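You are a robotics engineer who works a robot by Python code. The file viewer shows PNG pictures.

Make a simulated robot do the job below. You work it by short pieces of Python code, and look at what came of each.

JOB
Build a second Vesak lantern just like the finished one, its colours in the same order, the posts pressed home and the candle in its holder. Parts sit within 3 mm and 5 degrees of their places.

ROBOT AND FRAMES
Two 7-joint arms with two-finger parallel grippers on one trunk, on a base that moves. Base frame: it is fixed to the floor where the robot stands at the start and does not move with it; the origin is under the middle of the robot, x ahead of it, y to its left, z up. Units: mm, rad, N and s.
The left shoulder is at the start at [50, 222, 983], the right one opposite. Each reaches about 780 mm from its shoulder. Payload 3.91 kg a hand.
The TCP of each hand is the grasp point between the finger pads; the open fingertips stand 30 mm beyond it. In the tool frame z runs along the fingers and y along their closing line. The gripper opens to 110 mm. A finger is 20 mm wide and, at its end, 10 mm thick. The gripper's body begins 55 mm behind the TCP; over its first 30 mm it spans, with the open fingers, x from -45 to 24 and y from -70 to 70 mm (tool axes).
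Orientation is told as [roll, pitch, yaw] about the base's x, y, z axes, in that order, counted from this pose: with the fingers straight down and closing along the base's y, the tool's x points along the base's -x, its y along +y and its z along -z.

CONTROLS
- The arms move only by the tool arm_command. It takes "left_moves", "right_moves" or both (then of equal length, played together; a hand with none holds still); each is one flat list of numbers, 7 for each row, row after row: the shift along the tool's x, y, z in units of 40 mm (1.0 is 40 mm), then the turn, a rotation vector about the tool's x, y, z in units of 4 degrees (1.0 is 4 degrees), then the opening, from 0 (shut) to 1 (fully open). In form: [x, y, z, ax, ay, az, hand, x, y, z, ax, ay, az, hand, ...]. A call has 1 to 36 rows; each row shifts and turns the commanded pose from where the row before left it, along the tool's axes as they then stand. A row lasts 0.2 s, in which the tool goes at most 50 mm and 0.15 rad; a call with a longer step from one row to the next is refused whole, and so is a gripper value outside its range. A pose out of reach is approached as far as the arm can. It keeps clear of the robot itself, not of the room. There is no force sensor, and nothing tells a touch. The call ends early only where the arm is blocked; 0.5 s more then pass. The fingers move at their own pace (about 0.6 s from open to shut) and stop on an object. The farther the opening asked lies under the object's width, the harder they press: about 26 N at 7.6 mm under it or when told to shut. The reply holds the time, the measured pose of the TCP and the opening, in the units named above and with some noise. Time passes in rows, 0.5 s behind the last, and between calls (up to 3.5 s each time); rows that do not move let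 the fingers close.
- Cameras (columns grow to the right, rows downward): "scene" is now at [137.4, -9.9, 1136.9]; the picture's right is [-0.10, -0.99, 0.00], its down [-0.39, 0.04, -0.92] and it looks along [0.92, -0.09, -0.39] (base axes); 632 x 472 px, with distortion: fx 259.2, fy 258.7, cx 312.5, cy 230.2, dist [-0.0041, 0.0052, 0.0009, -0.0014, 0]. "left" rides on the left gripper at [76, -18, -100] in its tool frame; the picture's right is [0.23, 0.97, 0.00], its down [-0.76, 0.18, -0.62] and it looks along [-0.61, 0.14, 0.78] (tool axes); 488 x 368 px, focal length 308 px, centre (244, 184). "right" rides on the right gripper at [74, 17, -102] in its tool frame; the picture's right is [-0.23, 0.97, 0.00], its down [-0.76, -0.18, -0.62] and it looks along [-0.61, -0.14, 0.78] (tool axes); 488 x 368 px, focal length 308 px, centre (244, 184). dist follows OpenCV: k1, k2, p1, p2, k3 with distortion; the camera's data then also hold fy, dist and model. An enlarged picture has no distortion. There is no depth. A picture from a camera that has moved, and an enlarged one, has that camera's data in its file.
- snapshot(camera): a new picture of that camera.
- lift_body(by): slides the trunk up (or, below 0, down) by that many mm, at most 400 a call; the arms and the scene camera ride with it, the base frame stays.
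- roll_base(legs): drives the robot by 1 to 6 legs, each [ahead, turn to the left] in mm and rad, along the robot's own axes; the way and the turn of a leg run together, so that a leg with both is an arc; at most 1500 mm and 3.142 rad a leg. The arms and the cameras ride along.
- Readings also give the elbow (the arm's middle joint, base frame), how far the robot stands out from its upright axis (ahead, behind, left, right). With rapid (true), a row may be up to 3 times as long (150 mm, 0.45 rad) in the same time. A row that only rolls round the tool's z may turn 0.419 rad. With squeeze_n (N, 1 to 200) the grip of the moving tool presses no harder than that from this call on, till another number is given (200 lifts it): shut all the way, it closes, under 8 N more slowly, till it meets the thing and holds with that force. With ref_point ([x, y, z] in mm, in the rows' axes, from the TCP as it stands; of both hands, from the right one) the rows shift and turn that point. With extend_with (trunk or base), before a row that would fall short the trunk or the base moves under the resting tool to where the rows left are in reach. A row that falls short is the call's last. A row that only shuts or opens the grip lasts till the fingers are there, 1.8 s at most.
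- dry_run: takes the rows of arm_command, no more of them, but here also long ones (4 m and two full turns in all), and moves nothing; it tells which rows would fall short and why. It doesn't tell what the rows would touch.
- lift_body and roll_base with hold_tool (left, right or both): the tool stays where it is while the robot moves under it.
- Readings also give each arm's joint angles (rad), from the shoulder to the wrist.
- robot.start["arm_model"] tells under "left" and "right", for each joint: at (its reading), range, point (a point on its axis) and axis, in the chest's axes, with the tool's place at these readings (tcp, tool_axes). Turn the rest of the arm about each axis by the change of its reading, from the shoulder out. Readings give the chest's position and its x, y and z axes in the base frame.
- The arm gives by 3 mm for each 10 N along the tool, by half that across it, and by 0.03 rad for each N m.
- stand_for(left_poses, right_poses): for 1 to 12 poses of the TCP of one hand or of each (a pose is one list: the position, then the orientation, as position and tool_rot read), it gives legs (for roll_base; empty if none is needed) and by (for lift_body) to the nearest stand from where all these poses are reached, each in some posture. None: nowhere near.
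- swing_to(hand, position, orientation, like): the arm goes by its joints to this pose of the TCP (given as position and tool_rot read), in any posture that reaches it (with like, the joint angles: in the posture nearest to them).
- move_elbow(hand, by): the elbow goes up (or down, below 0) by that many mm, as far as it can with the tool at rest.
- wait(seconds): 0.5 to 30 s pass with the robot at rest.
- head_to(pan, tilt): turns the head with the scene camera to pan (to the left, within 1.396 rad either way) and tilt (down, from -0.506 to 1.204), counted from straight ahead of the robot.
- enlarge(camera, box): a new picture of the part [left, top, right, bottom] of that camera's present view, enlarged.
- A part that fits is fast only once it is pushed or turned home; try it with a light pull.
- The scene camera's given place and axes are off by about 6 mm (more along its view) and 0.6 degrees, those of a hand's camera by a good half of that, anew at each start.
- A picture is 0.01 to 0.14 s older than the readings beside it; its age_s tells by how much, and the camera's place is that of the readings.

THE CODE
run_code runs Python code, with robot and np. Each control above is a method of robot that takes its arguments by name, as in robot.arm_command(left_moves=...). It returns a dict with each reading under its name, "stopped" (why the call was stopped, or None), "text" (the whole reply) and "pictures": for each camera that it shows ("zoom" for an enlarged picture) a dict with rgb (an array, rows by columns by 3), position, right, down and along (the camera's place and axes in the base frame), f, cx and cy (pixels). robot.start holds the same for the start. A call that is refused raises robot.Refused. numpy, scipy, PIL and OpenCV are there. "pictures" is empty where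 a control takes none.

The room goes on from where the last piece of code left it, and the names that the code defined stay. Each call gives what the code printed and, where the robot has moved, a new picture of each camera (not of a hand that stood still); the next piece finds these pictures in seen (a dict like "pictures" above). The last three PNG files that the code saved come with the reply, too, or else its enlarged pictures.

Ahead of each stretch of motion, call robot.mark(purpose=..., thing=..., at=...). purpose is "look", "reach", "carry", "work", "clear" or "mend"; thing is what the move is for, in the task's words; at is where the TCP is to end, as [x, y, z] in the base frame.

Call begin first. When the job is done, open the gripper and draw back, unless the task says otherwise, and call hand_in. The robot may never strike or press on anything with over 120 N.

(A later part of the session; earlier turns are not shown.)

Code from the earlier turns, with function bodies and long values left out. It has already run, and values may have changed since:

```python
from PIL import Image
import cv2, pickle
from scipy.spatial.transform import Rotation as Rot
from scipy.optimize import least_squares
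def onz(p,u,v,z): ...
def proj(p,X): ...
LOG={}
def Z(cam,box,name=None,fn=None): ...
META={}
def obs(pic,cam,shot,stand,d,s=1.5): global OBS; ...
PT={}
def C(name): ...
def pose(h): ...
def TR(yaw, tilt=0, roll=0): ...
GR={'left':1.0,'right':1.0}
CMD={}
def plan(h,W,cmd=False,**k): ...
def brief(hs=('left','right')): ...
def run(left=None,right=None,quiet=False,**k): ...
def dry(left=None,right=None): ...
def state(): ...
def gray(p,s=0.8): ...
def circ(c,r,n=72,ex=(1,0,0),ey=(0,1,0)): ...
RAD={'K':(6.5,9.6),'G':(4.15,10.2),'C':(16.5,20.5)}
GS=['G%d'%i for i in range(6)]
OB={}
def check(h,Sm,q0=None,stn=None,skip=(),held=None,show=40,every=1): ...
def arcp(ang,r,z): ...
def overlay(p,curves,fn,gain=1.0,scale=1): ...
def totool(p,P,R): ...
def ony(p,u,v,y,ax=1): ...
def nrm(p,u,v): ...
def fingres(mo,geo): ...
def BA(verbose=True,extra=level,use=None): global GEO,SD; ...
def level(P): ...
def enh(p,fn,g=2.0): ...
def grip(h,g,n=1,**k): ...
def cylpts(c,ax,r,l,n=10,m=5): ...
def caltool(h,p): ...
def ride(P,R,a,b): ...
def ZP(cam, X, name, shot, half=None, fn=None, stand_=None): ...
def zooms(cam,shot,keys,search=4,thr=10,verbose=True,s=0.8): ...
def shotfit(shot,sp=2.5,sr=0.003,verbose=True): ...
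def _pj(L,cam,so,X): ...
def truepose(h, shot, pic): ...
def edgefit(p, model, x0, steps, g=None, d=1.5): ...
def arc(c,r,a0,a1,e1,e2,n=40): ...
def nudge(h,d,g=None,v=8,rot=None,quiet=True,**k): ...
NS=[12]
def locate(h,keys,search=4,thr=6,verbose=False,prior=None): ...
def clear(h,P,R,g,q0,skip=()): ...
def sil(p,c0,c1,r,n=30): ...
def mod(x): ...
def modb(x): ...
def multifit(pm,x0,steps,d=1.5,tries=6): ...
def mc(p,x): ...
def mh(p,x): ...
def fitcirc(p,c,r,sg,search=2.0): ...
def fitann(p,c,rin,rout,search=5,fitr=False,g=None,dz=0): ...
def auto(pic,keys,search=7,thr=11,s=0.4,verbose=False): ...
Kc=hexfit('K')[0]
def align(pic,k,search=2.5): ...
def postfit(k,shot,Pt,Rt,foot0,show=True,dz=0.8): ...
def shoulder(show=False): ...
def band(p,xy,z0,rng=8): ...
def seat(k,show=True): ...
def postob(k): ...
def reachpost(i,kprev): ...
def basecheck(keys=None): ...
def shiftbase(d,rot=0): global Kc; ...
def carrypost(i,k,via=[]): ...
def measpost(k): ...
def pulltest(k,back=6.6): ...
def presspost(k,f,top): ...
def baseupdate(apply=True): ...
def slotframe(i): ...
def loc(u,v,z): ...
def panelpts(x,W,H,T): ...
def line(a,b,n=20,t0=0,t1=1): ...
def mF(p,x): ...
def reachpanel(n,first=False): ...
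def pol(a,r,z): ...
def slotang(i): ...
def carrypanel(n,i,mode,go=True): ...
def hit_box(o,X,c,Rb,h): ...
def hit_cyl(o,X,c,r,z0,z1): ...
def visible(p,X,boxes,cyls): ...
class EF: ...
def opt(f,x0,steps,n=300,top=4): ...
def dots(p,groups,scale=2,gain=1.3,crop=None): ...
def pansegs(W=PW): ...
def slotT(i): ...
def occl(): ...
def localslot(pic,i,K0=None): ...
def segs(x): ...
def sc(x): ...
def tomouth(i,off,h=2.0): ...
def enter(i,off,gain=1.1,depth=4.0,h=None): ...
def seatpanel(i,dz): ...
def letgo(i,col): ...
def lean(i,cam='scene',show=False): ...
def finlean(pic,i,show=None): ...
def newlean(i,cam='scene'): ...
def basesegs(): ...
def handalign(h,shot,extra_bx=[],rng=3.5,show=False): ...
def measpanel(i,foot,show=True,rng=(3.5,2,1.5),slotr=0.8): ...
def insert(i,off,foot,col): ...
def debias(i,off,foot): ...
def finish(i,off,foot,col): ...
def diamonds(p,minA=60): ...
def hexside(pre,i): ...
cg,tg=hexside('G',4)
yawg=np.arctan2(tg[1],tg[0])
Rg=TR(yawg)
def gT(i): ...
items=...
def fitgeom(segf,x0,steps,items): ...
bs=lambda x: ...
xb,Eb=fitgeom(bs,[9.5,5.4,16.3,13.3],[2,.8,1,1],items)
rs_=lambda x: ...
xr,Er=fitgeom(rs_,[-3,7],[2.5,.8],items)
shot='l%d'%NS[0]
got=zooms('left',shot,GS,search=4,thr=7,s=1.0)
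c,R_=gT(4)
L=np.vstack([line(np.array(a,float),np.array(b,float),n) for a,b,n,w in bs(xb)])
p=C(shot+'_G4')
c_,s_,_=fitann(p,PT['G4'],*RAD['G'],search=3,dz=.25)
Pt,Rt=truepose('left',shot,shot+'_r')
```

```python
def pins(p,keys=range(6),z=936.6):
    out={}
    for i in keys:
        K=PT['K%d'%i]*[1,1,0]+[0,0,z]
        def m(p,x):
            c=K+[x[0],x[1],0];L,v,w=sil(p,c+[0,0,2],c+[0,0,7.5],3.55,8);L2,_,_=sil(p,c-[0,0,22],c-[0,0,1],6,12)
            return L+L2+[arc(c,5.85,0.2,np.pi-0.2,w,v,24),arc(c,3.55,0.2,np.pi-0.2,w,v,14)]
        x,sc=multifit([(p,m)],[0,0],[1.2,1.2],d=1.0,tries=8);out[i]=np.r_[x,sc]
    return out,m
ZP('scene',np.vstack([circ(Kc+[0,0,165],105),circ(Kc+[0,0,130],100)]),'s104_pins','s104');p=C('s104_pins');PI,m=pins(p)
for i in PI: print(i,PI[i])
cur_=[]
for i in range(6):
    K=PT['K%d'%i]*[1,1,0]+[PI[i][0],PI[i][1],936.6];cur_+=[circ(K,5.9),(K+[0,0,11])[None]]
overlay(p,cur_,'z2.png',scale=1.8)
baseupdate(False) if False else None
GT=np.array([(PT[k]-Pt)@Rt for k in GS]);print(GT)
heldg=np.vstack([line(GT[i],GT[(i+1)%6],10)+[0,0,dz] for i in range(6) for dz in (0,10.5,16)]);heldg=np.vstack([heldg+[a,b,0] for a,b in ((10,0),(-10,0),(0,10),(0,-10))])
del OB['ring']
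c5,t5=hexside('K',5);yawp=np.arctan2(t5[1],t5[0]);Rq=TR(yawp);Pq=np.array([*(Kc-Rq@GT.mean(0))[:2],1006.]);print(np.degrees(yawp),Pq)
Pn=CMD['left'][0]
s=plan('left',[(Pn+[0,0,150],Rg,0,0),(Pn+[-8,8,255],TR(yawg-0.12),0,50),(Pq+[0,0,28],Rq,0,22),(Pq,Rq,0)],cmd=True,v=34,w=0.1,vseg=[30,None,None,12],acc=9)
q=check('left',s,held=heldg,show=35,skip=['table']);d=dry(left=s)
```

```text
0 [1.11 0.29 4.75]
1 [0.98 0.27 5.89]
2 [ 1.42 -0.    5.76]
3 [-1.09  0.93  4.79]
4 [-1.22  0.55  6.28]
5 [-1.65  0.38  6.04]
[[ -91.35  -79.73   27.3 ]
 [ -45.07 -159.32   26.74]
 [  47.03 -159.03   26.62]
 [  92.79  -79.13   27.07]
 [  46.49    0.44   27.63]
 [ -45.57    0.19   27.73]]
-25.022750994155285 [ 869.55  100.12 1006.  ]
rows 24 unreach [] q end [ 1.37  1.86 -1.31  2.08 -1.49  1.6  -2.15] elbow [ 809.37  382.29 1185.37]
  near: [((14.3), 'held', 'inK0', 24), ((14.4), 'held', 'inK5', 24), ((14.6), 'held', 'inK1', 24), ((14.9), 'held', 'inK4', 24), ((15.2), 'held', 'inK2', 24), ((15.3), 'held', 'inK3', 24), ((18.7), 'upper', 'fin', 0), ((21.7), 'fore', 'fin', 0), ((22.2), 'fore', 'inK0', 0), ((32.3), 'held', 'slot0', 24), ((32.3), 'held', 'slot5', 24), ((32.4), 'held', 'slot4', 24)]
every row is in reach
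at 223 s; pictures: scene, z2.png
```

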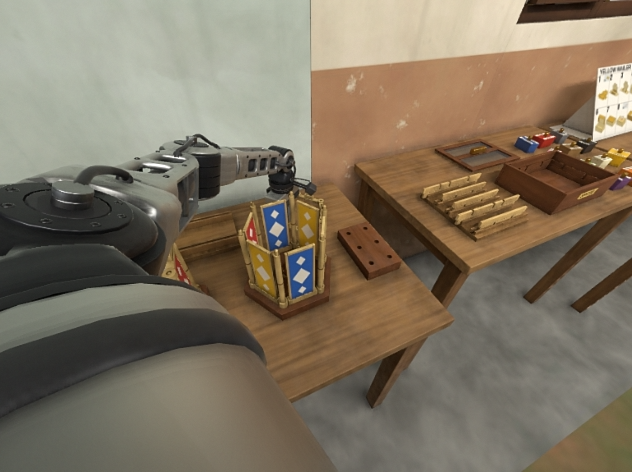

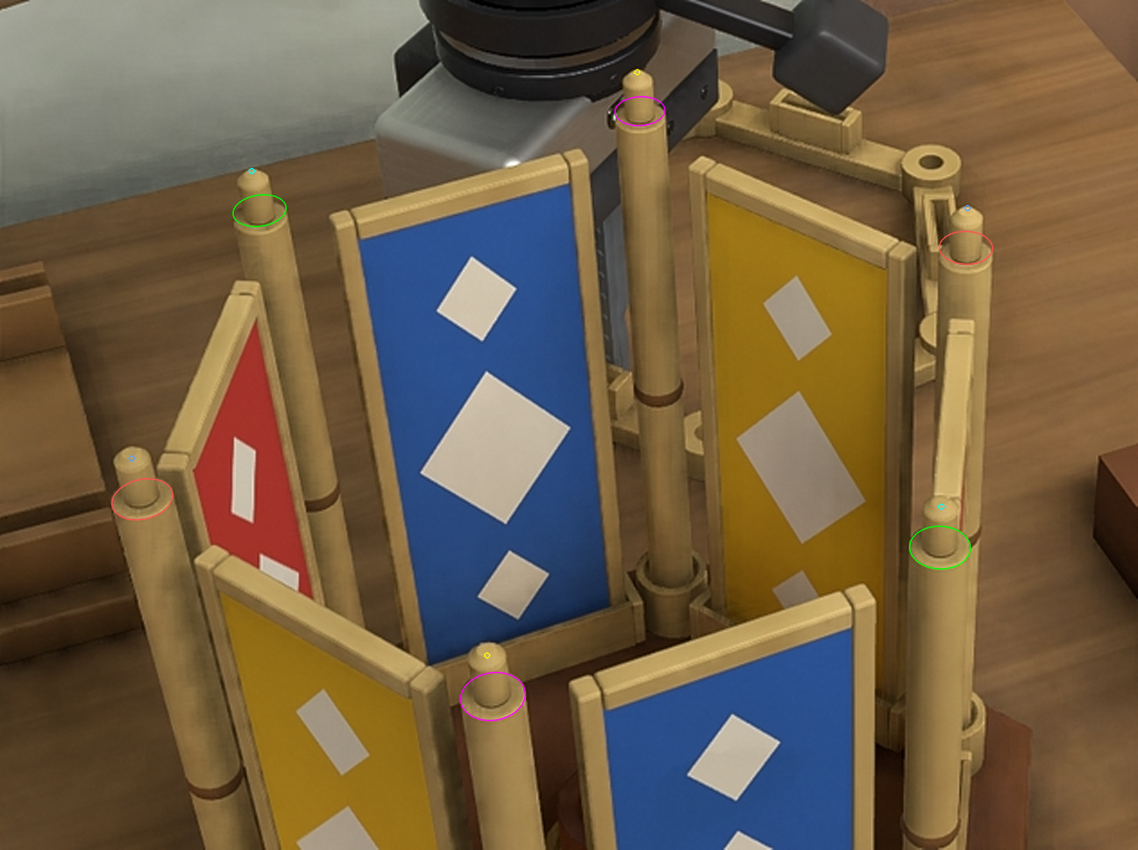

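```python
tips=[(253,175),(637,76),(967,211),(941,504),(487,651),(131,453)]
for z in (946.5,947.5): print(z,[np.round(onz(p,(u+.5)/1.8-.5,(v+.5)/1.8-.5,z)[:2]-PT['K%d'%i][:2],1).tolist() for i,(u,v) in enumerate(tips)])
robot.mark(purpose='carry',thing='the top ring',at=[float(Pq[0]),float(Pq[1]),975.])
run(left=s)
state();P,R=pose('left')
ZP('scene',np.vstack([circ(Kc+[0,0,205],108),circ(Kc+[0,0,150],100)]),'s105_ring','s105');p=C('s105_ring')
Image.fromarray(dots(p,[np.vstack([circ(g,10.37,24) for g in GT@R.T+P])],2,1.1)).save('z1.png')
```

```text
946.5 [[0.9, 0.1], [0.8, 0.3], [1.6, -0.1], [0.5, 0.2], [0.8, 0.1], [1.1, 0.2]]
947.5 [[-0.5, 0.2], [-0.6, 0.7], [0.4, 0.4], [-0.4, 0.6], [-0.2, 0.2], [-0.1, 0.2]]
left [871.8, 100.5, 1006.4] [0.0, 0.0, -0.434] w 9.6 q [1.417, 1.857, -1.34, 2.077, -1.494, 1.623, -2.147] elb [812.0, 380.7, 1179.0]
t 227.9 stand [ 337.3  183.3   -1.2 1165. ] stopped None
 err left [2.25 0.38 0.4 ] [0.   0.   0.16]
["left joints allow a turn about the tool's z of: [0.698, -5.061]"]
at 228 s; pictures: scene, left, z1.png
```

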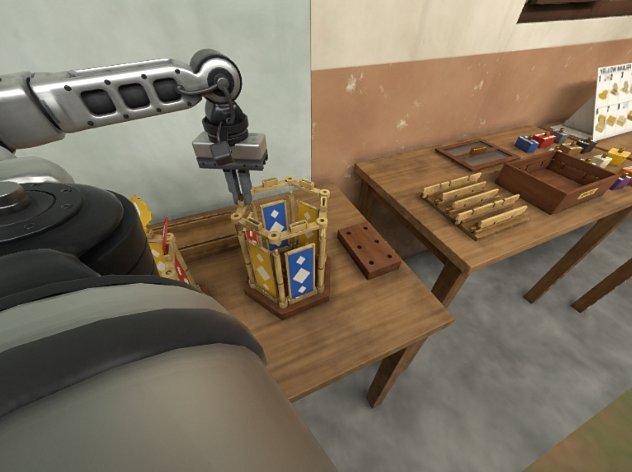

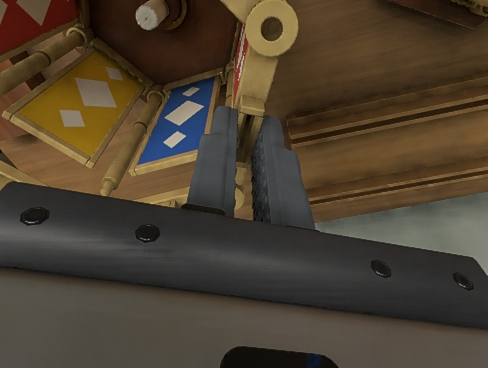

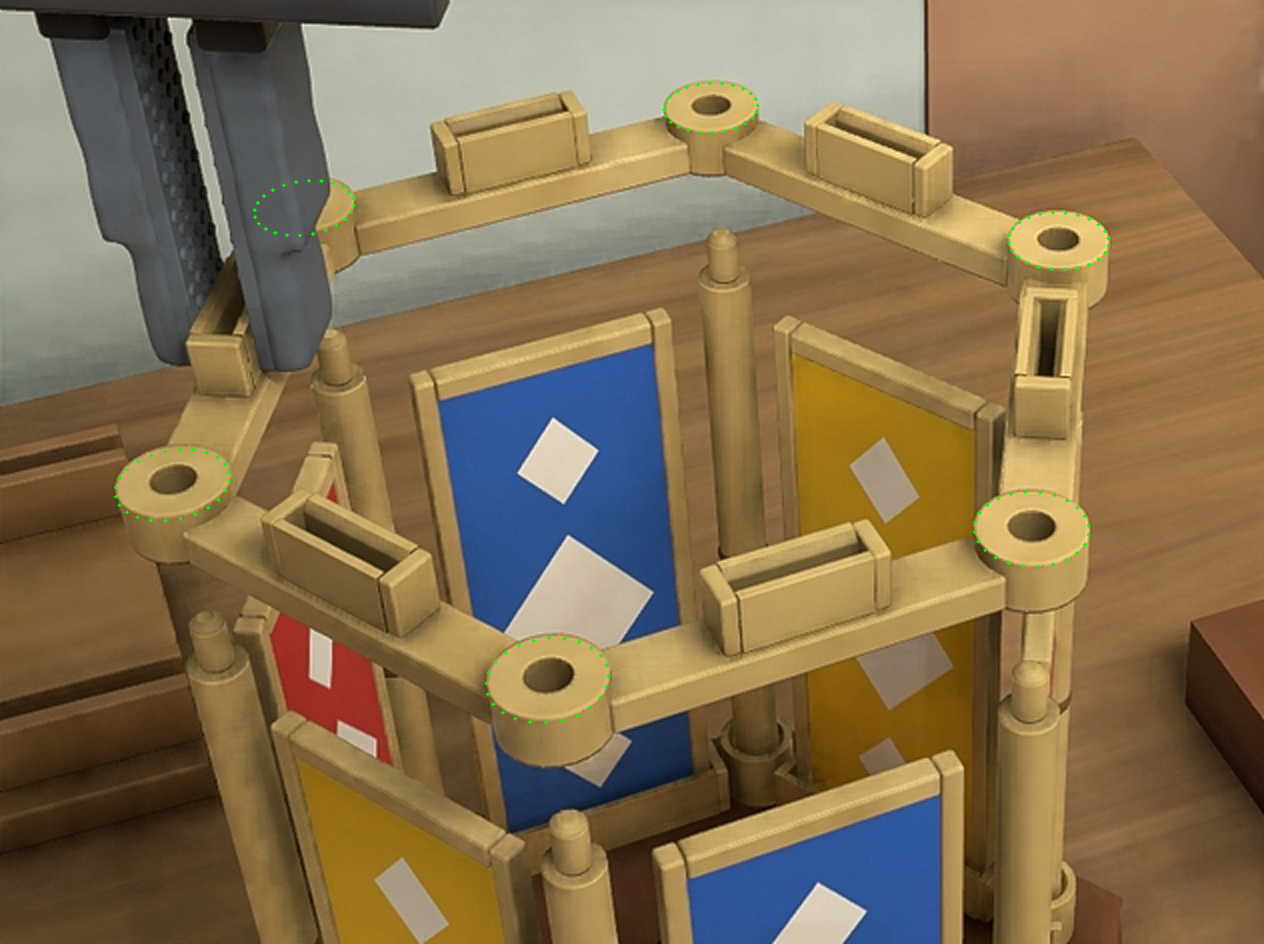

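```python
RH=92.07
def ringfit(show=True):
    NS[0]+=1;l='l%d'%NS[0];s_='s%d'%NS[0];P,R=pose('left')
    Gw=GT@R.T+P;order=[int(np.argmin(np.linalg.norm(Gw[:,:2]-PT['K%d'%i][:2],axis=1))) for i in range(6)];Gw=Gw[order]
    ZP('scene',np.vstack([circ(Gw.mean(0),108),circ(Kc+[0,0,150],100)]),s_+'_ring',s_);p=C(s_+'_ring');g=gray(p);O=[]
    # scene camera error from the base's visible slots
    ZP('scene',circ(Kc,110),s_+'_b',s_);pb=C(s_+'_b');bx,cy=occl();e=EF(pb,basesegs(),(Kc,np.eye(3)),bx+[(slotT(j)[0]-[0,0,7.7],slotT(j)[1],np.array([34.6,6.6,7.5])) for j in range(6)],cy,0.7)
    xs,scs=opt(lambda x:e.score((Kc+[x[0],x[1],0],np.eye(3)),0.9),[0,0],[1.2,1.2],150)
    ps=dict(p);ps['position']=p['position']-[xs[0]*0.7,xs[1]*0.7,0]
    for i in range(6):
        if i==0: continue
        c_,sc,_=fitann(ps,Gw[i],*RAD['G'],search=3,g=g,dz=.25)
        if sc>6: O.append((ps,i,proj(ps,c_)[0],0.35))
    bars=[((Gw[i]+Gw[(i+1)%6])/2,np.c_[(Gw[(i+1)%6]-Gw[i])/RH,np.cross([0,0,1],(Gw[(i+1)%6]-Gw[i])/RH),[0,0,1]],np.array([57,11,12.])) for i in range(6)]
    handalign('left',l,bars)
    Z('left',[225,0,320,72],l+'_h');META[l+'_h']=('left',l,4);pl=C(l+'_h');c_,sc,_=fitann(pl,Gw[5],*RAD['G'],search=3.5,dz=.25);O.append((pl,5,proj(pl,c_)[0],5.0))
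    Pt,Rt=truepose('left',l,l+'_h');zt=(GT[order[5]]@Rt.T+Pt)[2]
    L=np.array([PT['K%d'%i]-Kc for i in range(6)])
    def W(x): return L@Rot.from_rotvec(x[3:]/100).as_matrix().T+x[:3]
    def res(x): return np.r_[np.concatenate([(proj(q,W(x)[i])[0]-uv)/s for q,i,uv,s in O]),(W(x)[5,2]-zt)/1.0]
    r=least_squares(res,np.r_[Gw.mean(0),0,0,0]);x=r.x;H=W(x)
    print('scene err',xs,round(scs,1),'n',len(O),'rms %.2f'%np.sqrt(np.mean(r.fun**2)),'centre-base',x[:3]-Kc*[1,1,0],'tilt/yaw deg',np.degrees(x[3:]/100))
    print('hole-pin',[np.round(H[i]-PT['K%d'%i]*[1,1,0],1).tolist() for i in range(6)])
    if show: Image.fromarray(dots(ps,[np.vstack([circ(h,10.37,24) for h in H]),np.array([PT['K%d'%i]*[1,1,0]+[0,0,947.3] for i in range(6)])],2,1.1)).save('z1.png')
    return x
xr_=ringfit()
```

```text
hand align [-0.35 -0.12  0.16  0.35] score 4.6 198
scene err [-0.32  0.37] 6.2 n 6 rms 0.70 centre-base [  3.4   -0.36 979.15] tilt/yaw deg [-0.04  0.15  0.1 ]
hole-pin [[3.3, -0.2, 978.9], [3.5, -0.2, 979.0], [3.6, -0.3, 979.2], [3.5, -0.5, 979.4], [3.3, -0.5, 979.4], [3.2, -0.4, 979.1]]
at 228 s; pictures: z1.png
```

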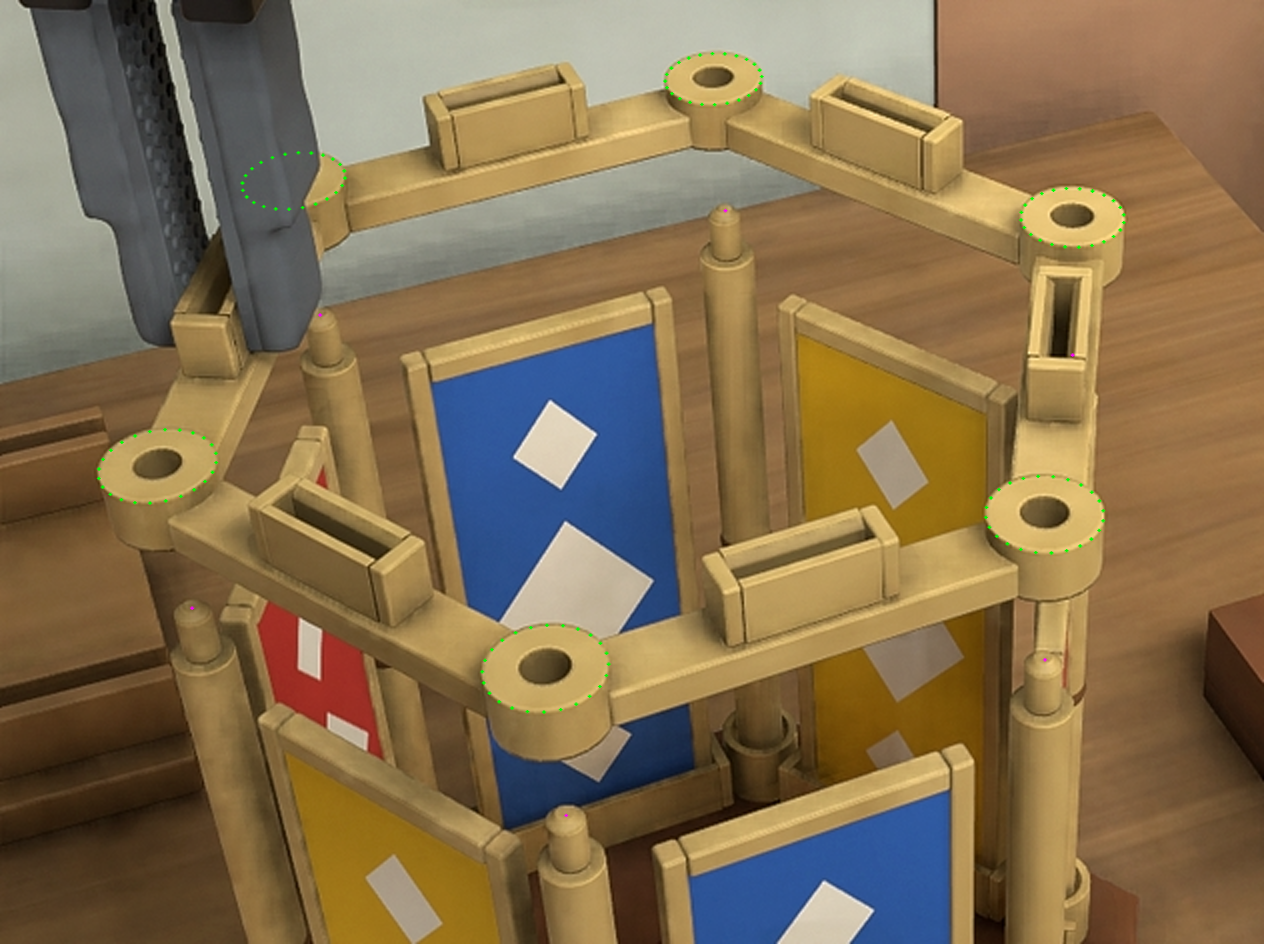

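```python
nudge('left',[-3.3,0.4,-19.0],v=8,rot=[0,0,-0.001])
xr_=ringfit()
```

```text
hand align [-0.98 -0.33 -1.32  0.14] score 4.6 209
scene err [-0.29  0.4 ] 5.7 n 6 rms 0.34 centre-base [ -0.27  -0.5  960.14] tilt/yaw deg [-0.02  0.15  0.05]
hole-pin [[-0.3, -0.4, 959.9], [-0.2, -0.4, 960.0], [-0.2, -0.5, 960.2], [-0.2, -0.6, 960.4], [-0.3, -0.6, 960.4], [-0.4, -0.5, 960.1]]
at 229 s; pictures: scene, left, z1.png
```

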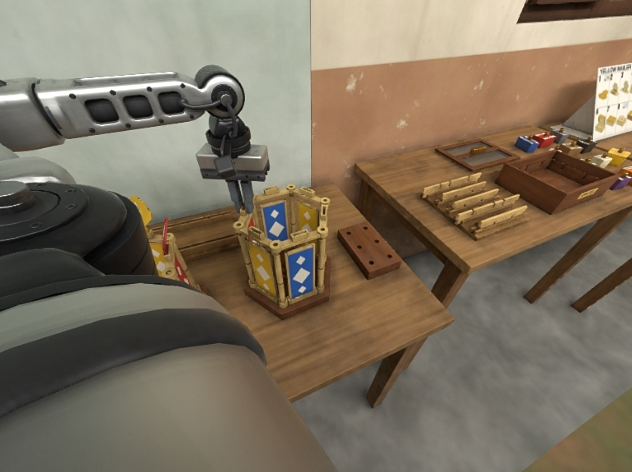

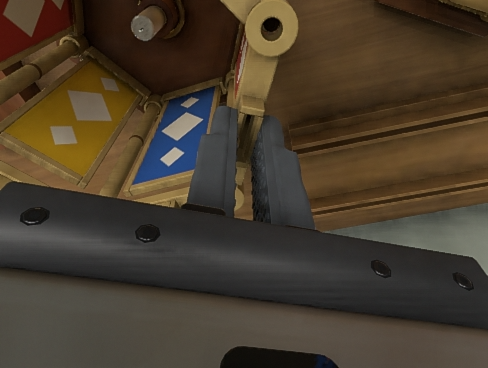

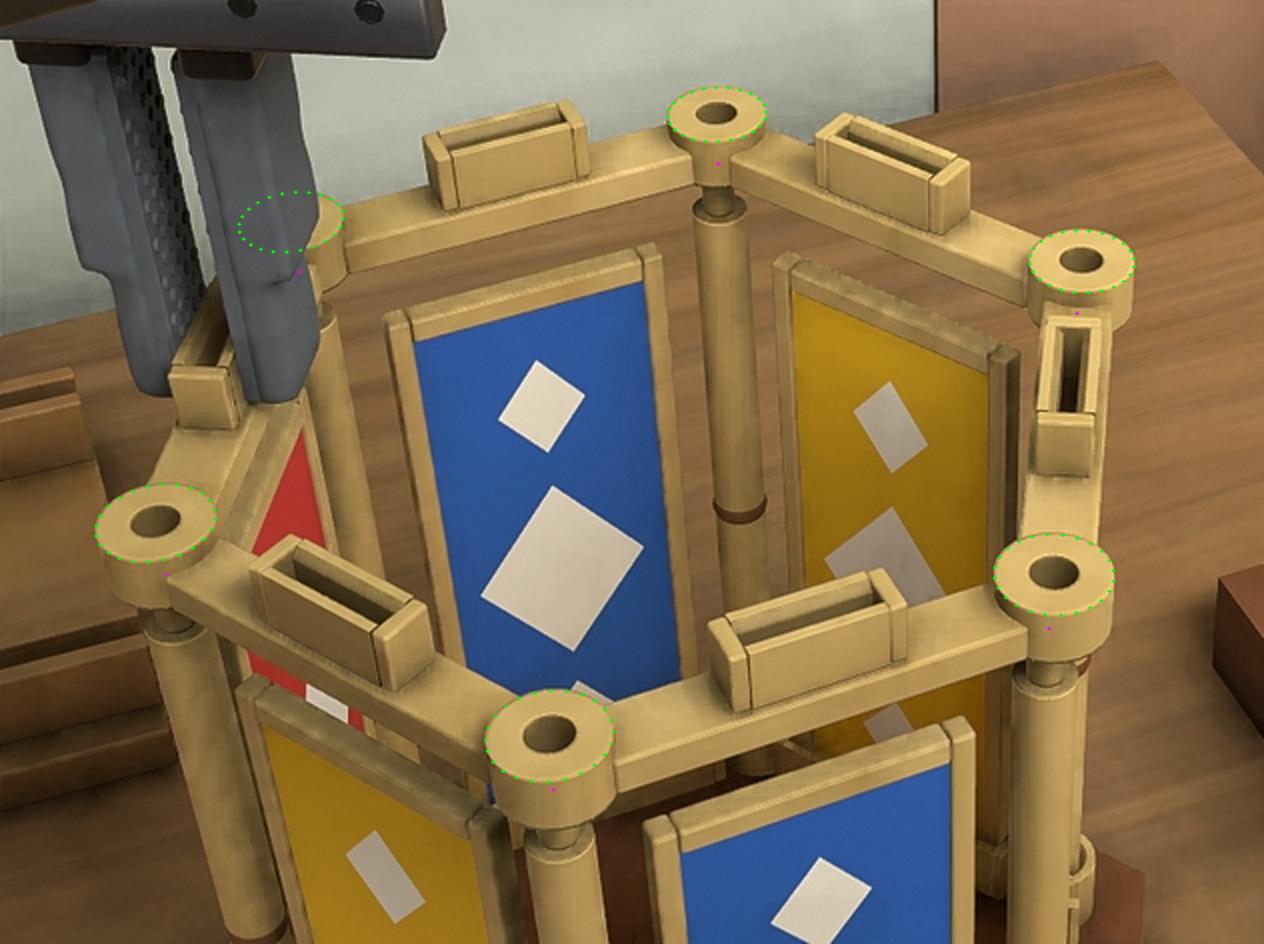

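```python
P0c,R0c=CMD['left']
run(left=plan('left',[(P0c+[0.2,0.5,-2],R0c,0,1),(P0c+[0.2,0.5,-14.2],R0c,0)],cmd=True,v=3.5))
xr_=ringfit()
```

```text
left [867.0, 101.3, 974.2] [0.0, -0.001, -0.432] w 9.6 q [1.365, 1.864, -1.414, 2.1, -1.541, 1.506, -2.135] elb [810.7, 379.8, 1185.8]
t 230.6 stand [ 336.9  183.5   -1.2 1165.1] stopped None
 err left [0.55 0.28 1.4 ] [-0.02 -0.05  0.33]
["left joints allow a turn about the tool's z of: [0.873, -5.061]"]
hand align [-1.76 -0.06 -0.74  0.07] score 4.7 216
scene err [-0.36  0.44] 5.7 n 6 rms 0.33 centre-base [ -0.76   0.38 947.58] tilt/yaw deg [-0.08 -0.    0.12]
hole-pin [[-0.9, 0.5, 947.5], [-0.7, 0.6, 947.6], [-0.6, 0.4, 947.7], [-0.7, 0.2, 947.7], [-0.8, 0.2, 947.5], [-0.9, 0.4, 947.4]]
at 231 s; pictures: scene, left, z1.png
```

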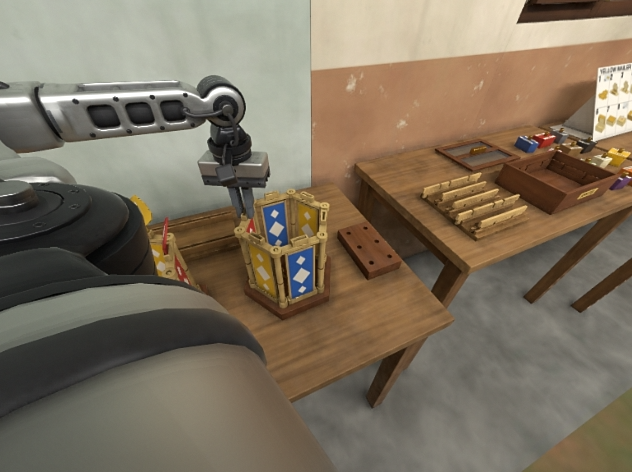

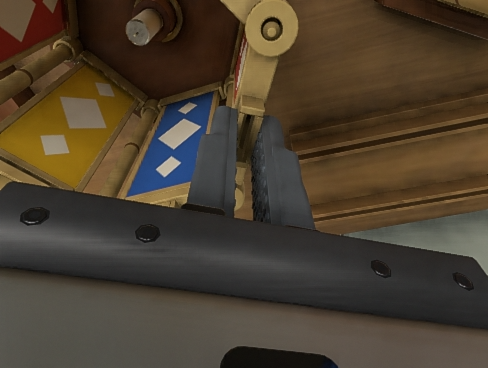

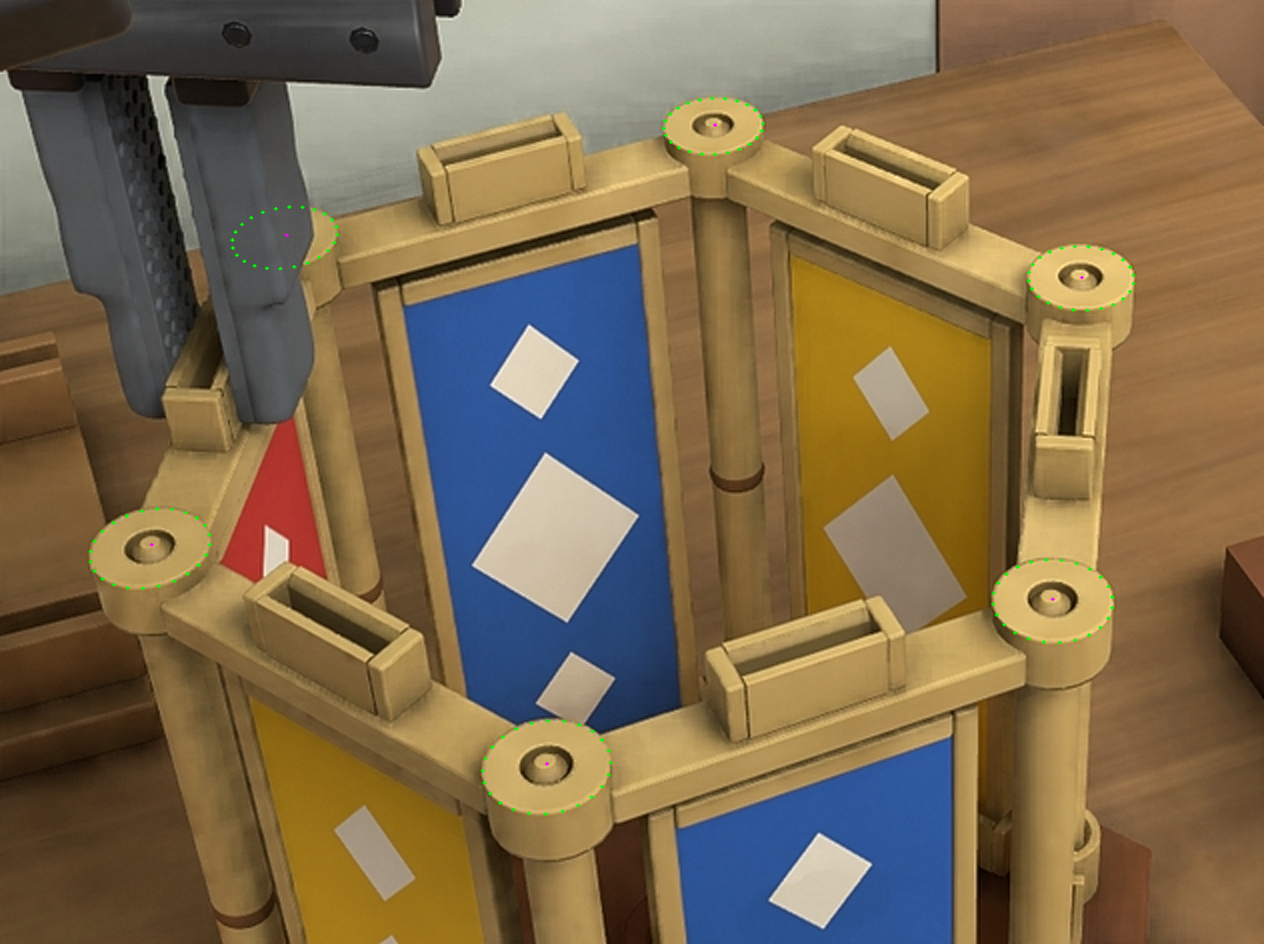

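```python
robot.mark(purpose='clear',thing='the top ring',at=[float(x) for x in CMD['left'][0]+[0,0,60]])
grip('left',0.25)
def up(n,k,fn,g=1.3,box=None):
    im=LOG[n]['rgb'] if box is None else LOG[n]['rgb'][box[1]:box[3],box[0]:box[2]]
    Image.fromarray(np.clip(cv2.resize(im,None,fx=k,fy=k,interpolation=cv2.INTER_CUBIC)*float(g),0,255).astype(np.uint8)).save(fn)
up('l81_pet',2.5,'z1.png');up('l3_fp',2.5,'z2.png');up('s3_fp',2,'z3.png',1.1)
```

```text
left width 27.5 stopped None
at 231 s; pictures: scene, left, z1.png, z2.png, z3.png
```

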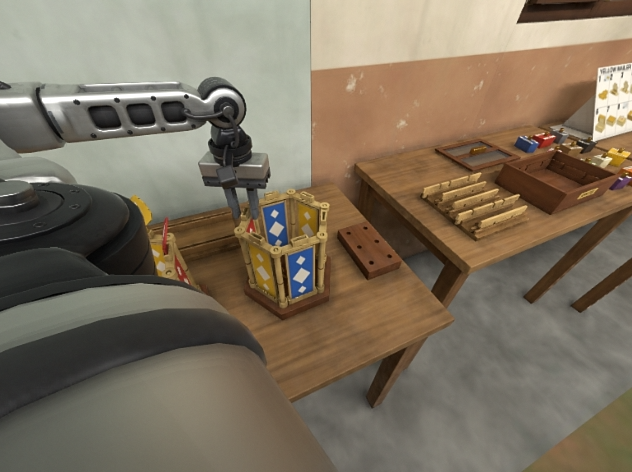

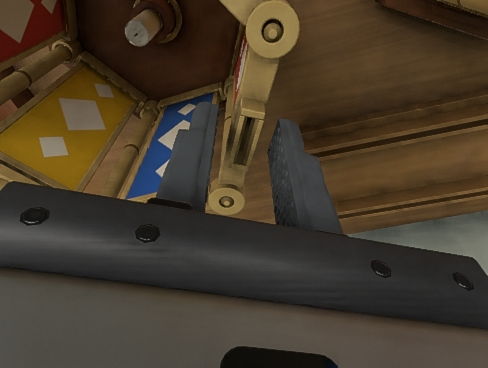

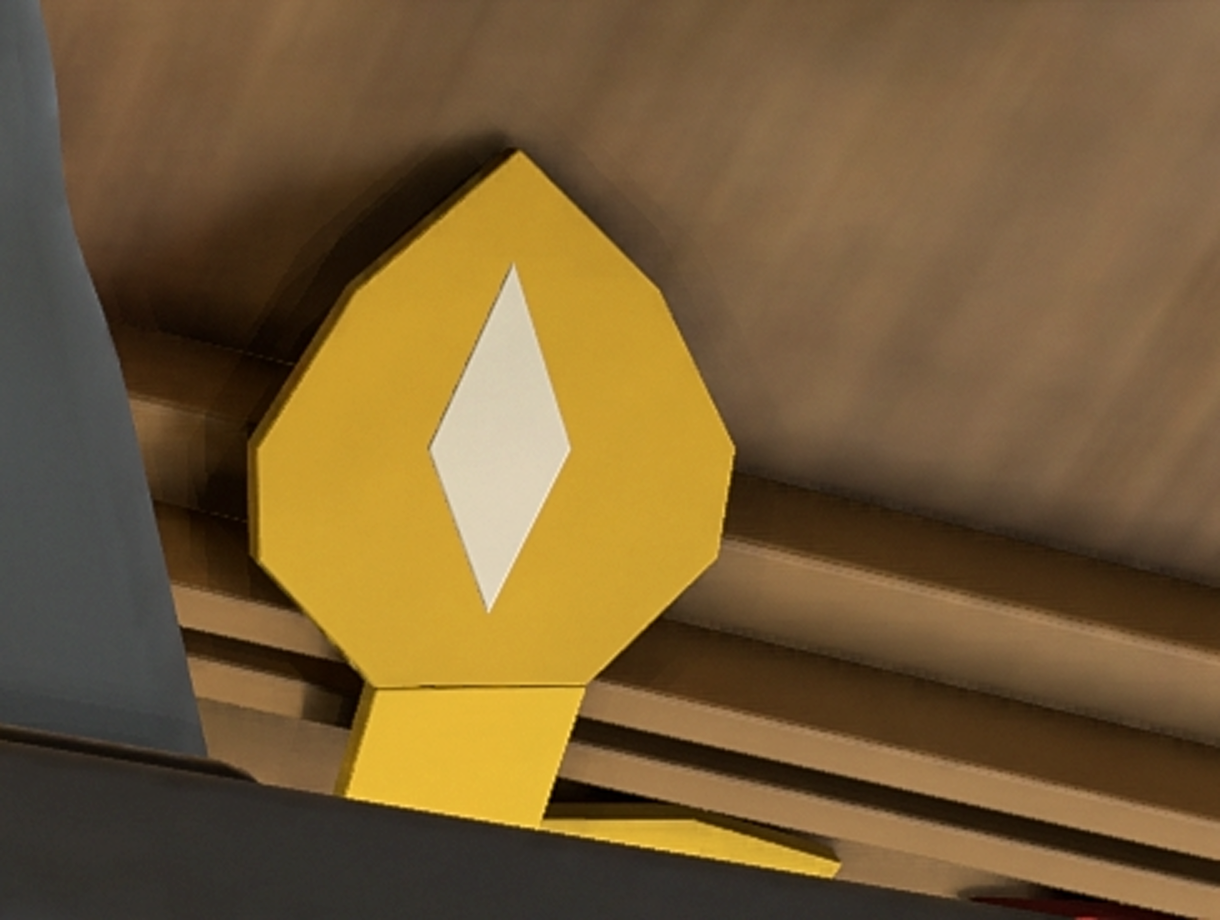

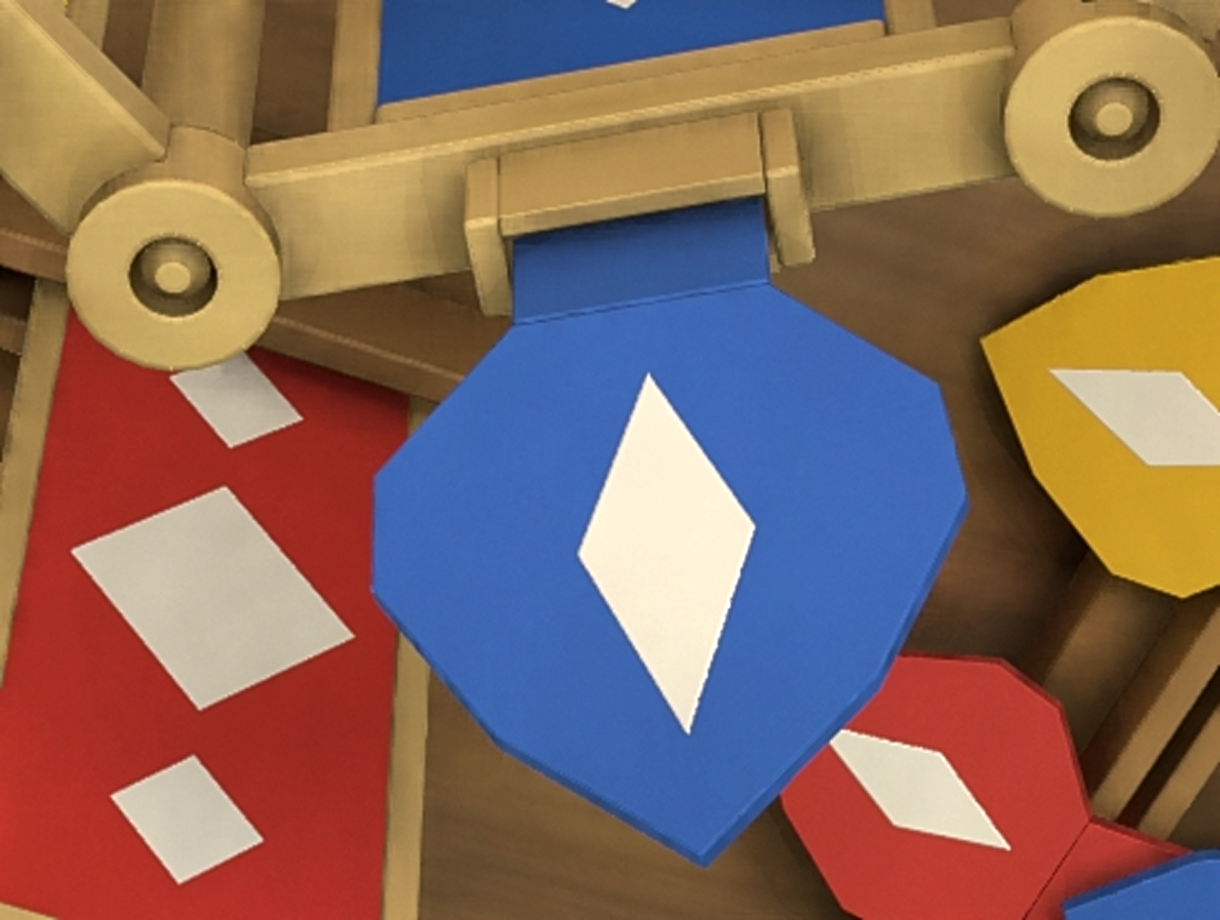

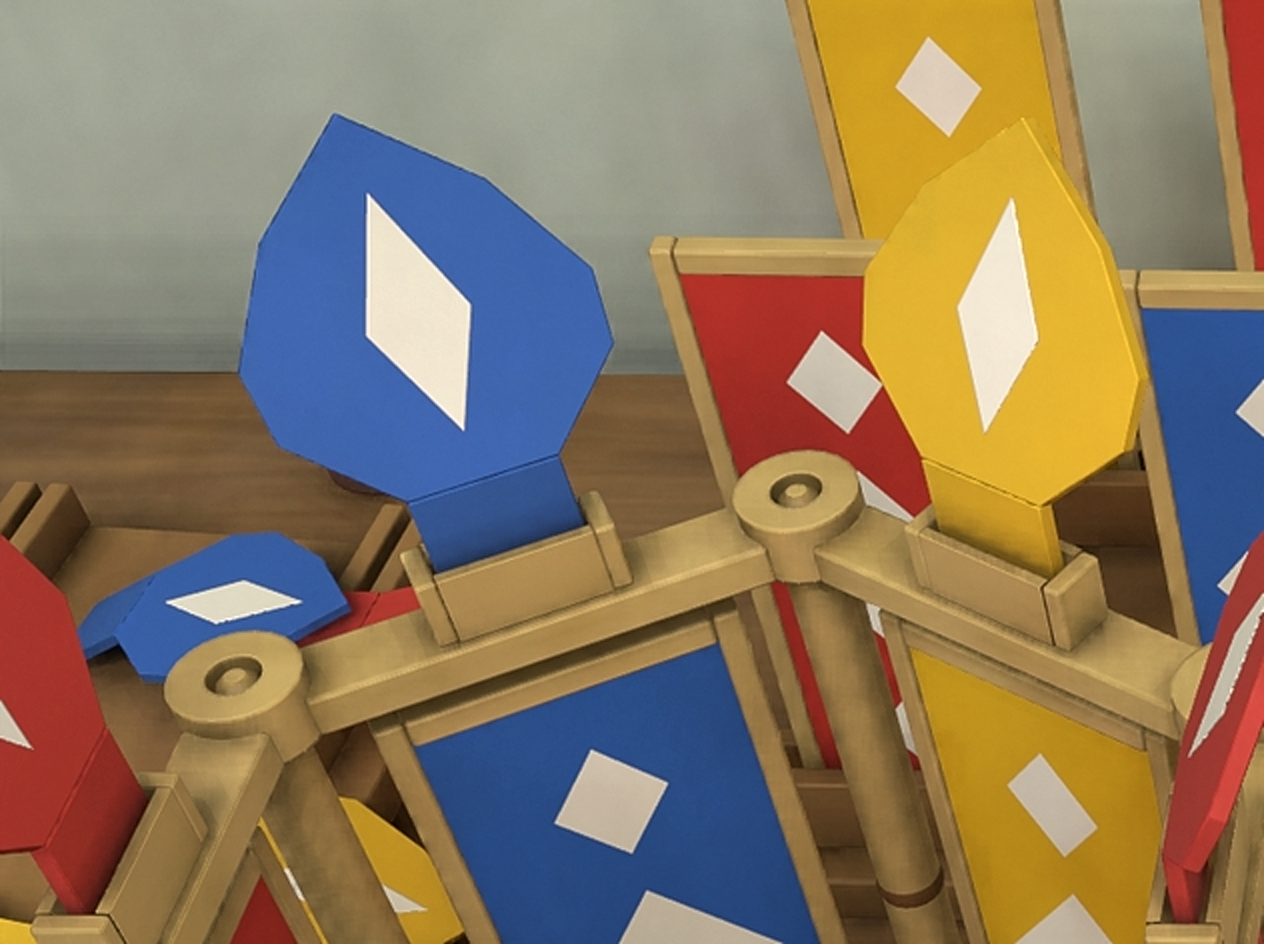

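```python
import inspect
brief()
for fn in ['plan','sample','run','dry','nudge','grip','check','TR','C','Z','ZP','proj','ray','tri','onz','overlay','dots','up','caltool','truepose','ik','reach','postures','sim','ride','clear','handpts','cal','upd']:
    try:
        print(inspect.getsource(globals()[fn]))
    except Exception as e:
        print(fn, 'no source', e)
```

```text
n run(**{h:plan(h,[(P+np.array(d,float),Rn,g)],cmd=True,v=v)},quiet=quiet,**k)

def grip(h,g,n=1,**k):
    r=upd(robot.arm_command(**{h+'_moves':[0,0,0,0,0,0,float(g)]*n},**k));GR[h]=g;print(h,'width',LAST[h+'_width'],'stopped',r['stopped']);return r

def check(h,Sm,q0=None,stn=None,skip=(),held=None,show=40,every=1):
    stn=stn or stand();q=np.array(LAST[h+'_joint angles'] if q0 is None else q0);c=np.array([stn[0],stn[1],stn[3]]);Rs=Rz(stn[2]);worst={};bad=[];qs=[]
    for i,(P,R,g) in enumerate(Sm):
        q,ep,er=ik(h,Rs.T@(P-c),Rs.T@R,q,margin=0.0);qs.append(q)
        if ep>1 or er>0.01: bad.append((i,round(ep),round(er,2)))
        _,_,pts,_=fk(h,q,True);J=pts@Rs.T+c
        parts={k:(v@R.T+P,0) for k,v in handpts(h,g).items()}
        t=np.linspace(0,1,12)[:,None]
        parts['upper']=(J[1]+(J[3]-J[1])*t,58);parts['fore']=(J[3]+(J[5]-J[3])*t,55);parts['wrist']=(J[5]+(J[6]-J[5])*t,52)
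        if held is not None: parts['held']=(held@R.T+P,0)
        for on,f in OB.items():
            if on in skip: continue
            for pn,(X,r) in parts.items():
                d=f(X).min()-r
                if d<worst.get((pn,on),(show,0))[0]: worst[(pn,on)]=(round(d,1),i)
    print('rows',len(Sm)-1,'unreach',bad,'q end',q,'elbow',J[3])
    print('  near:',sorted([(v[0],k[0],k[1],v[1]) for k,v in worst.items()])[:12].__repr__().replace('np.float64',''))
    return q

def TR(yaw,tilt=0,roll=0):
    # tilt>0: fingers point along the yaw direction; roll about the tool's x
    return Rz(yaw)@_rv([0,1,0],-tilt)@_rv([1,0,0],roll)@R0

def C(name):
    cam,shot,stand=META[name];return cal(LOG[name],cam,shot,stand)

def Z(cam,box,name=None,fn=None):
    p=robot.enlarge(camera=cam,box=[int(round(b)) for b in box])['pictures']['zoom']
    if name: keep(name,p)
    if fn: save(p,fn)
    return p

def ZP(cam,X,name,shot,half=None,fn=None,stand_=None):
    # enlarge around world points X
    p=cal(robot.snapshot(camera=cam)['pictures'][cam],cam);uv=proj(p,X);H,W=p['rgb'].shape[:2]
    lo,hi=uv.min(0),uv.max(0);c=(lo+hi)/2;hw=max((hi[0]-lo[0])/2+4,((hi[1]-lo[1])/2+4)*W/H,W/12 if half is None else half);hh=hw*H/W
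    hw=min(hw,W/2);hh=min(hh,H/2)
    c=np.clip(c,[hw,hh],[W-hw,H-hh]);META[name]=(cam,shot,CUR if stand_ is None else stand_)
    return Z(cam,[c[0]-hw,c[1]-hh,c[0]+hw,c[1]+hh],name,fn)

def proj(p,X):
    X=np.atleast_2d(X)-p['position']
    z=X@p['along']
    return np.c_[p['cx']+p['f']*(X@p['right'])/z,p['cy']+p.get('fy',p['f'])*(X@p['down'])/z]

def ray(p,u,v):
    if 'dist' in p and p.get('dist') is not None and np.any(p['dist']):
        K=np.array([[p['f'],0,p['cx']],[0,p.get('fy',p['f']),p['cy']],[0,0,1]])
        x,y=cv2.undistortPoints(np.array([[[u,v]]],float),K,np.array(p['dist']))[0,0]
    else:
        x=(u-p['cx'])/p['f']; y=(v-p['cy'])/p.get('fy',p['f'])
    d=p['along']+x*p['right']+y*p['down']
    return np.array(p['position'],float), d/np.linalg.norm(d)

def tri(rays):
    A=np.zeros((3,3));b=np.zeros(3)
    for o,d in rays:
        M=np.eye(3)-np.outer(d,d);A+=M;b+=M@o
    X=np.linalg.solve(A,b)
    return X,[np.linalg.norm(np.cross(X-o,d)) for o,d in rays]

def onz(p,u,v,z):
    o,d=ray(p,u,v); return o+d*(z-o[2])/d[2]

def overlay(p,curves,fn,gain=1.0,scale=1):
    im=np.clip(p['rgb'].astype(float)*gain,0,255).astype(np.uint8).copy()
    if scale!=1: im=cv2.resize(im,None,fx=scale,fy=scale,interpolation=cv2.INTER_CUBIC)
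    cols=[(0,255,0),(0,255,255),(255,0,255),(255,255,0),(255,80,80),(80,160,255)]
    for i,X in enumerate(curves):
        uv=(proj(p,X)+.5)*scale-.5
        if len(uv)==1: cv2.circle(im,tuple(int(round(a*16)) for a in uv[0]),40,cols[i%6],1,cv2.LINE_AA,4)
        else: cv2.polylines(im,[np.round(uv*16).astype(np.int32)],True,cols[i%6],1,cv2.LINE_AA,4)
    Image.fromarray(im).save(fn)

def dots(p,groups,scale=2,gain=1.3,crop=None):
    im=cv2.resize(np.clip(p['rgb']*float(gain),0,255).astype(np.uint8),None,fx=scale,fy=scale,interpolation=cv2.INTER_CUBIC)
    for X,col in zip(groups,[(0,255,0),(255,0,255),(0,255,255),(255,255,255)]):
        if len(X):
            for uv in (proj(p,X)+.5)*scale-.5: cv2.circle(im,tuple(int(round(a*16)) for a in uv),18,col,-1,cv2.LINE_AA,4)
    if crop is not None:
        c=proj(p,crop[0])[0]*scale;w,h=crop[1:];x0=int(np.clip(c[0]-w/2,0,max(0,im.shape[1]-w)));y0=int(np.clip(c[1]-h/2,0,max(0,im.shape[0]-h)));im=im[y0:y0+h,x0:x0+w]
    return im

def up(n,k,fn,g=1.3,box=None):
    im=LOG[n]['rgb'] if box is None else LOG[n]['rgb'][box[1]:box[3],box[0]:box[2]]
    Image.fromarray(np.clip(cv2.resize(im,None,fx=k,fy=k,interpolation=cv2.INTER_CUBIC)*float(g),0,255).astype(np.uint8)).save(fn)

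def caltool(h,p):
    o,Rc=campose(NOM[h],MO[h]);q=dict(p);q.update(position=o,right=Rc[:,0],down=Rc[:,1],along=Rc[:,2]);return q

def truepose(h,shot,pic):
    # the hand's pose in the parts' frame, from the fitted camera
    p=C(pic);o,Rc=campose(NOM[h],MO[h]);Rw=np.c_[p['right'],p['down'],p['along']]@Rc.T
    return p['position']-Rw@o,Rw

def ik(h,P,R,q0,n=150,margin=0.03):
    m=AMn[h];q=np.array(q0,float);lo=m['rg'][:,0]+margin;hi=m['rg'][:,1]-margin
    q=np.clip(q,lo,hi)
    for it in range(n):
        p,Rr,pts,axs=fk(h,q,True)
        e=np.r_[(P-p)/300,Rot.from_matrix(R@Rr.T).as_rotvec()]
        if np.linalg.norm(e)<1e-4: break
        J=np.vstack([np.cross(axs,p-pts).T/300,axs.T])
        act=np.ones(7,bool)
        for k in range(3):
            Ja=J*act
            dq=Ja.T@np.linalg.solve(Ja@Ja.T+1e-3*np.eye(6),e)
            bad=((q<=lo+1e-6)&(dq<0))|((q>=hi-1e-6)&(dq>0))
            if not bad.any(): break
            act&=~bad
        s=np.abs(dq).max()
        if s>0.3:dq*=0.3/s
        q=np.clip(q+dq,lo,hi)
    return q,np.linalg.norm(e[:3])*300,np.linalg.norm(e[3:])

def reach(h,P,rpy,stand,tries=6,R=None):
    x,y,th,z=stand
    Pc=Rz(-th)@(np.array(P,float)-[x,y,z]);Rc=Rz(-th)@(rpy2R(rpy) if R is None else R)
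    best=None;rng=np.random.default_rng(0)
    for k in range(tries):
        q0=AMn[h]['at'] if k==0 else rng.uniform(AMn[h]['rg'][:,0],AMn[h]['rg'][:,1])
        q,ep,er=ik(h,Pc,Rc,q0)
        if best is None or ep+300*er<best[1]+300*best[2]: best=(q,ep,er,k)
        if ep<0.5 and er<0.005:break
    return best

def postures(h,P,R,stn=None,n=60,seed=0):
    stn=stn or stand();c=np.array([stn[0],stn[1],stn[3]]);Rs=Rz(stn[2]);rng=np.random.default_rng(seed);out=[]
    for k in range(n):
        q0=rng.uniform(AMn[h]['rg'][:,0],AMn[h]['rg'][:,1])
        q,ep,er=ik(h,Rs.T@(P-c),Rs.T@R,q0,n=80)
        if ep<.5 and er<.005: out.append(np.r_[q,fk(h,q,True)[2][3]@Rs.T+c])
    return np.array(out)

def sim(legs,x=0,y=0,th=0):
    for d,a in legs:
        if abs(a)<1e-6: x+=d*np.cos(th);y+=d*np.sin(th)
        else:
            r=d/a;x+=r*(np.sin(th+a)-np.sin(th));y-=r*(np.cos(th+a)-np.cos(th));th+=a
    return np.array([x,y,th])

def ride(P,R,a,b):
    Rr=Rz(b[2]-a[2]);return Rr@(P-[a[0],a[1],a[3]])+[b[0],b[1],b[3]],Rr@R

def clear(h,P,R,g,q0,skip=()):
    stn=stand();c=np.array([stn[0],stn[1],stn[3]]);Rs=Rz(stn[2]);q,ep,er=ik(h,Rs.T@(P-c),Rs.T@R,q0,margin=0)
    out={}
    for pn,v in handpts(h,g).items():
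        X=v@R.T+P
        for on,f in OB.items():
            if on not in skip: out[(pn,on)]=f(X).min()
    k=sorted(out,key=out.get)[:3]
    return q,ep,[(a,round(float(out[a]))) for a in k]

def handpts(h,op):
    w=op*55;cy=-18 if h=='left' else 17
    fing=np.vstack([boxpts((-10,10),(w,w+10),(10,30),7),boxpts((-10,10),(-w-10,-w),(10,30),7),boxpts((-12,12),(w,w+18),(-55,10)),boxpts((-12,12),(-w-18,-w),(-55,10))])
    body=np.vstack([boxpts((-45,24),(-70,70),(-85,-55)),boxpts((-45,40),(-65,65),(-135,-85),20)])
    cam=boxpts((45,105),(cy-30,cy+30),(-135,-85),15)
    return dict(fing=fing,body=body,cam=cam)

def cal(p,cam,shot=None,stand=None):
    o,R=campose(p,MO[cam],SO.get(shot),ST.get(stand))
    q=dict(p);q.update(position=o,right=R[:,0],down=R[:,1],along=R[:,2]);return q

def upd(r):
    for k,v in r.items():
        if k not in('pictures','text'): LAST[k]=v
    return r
at 231 s; pictures: none, as the robot has not moved
```

```python
brief()
print(OB.keys()); print(CMD, GR)
```

```text
left [867.9, 100.8, 973.3] [0.0, -0.001, -0.434] w 27.5 q [1.361, 1.864, -1.419, 2.1, -1.545, 1.501, -2.135] elb [810.7, 379.8, 1185.8]
right [294.5, -216.8, 1191.5] [0.001, 0.0, -1.202] w 110.1 q [1.93, 0.791, -1.255, 1.874, -1.117, 2.016, -1.909] elb [38.0, -207.5, 1247.9]
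t 231.4 stand [ 337.3  183.3   -1.2 1164.9] stopped None
dict_keys(['table', 'wall', 'fin', 'petrack', 'panrack', 'base', 'rails', 'holder', 'candle', 'inK0', 'inK5', 'inK1', 'inK2', 'inK4', 'inK3', 'postrack', 'slot1', 'slot0', 'slot2', 'slot3', 'slot4', 'slot5'])
{'left': (array([866.45, 101.02, 972.8 ]), array([[-0.91,  0.42,  0.  ],
       [ 0.42,  0.91,  0.  ],
       [ 0.  ,  0.  , -1.  ]]))} {'left': 0.25, 'right': 1.0}
at 231 s; pictures: none, as the robot has not moved
```

```python
for n in ['l3_pet','l3_pet2','l3_pet3','s3_pet','s1_pet','s3_fp','l3_fp','l70_pet','l80_pet','l81_pet']:
    p=C(n);print(n,META[n],p['rgb'].shape,np.round(p['position']),np.round(p['along'],2),round(p['f']))
up('l81_pet',2.5,'a.png');up('l80_pet',2.5,'b.png');up('l70_pet',2.5,'c.png')
```

```text
l3_pet ('left', 'l3', 1) (368, 488, 3) [ 697.  287. 1309.] [ 0.58  0.24 -0.78] 944
l3_pet2 ('left', 'l3', 1) (368, 488, 3) [ 697.  287. 1309.] [ 0.58  0.24 -0.78] 1288
l3_pet3 ('left', 'l3', 1) (368, 488, 3) [ 697.  287. 1309.] [ 0.58  0.24 -0.78] 1133
s3_pet ('scene', 's3', 1) (472, 632, 3) [ 518.  154. 1274.] [ 0.66  0.05 -0.75] 1223
s1_pet ('scene', 's1', 0) (472, 632, 3) [ 130.   15. 1292.] [ 0.78  0.16 -0.6 ] 1563
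s3_fp ('scene', 's3', 1) (472, 632, 3) [ 518.  154. 1274.] [ 0.66  0.05 -0.75] 1489
l3_fp ('left', 'l3', 1) (368, 488, 3) [ 697.  287. 1309.] [ 0.58  0.24 -0.78] 1667
l70_pet ('left', 'l70', 4) (368, 488, 3) [1023.  297. 1029.] [-0.16  0.6  -0.78] 601
l80_pet ('left', 'l80', 4) (368, 488, 3) [1129.  301. 1030.] [-0.16  0.6  -0.78] 683
l81_pet ('left', 'l81', 4) (368, 488, 3) [1130.  302. 1032.] [-0.16  0.6  -0.78] 1366
at 231 s; pictures: a.png, b.png, c.png
```

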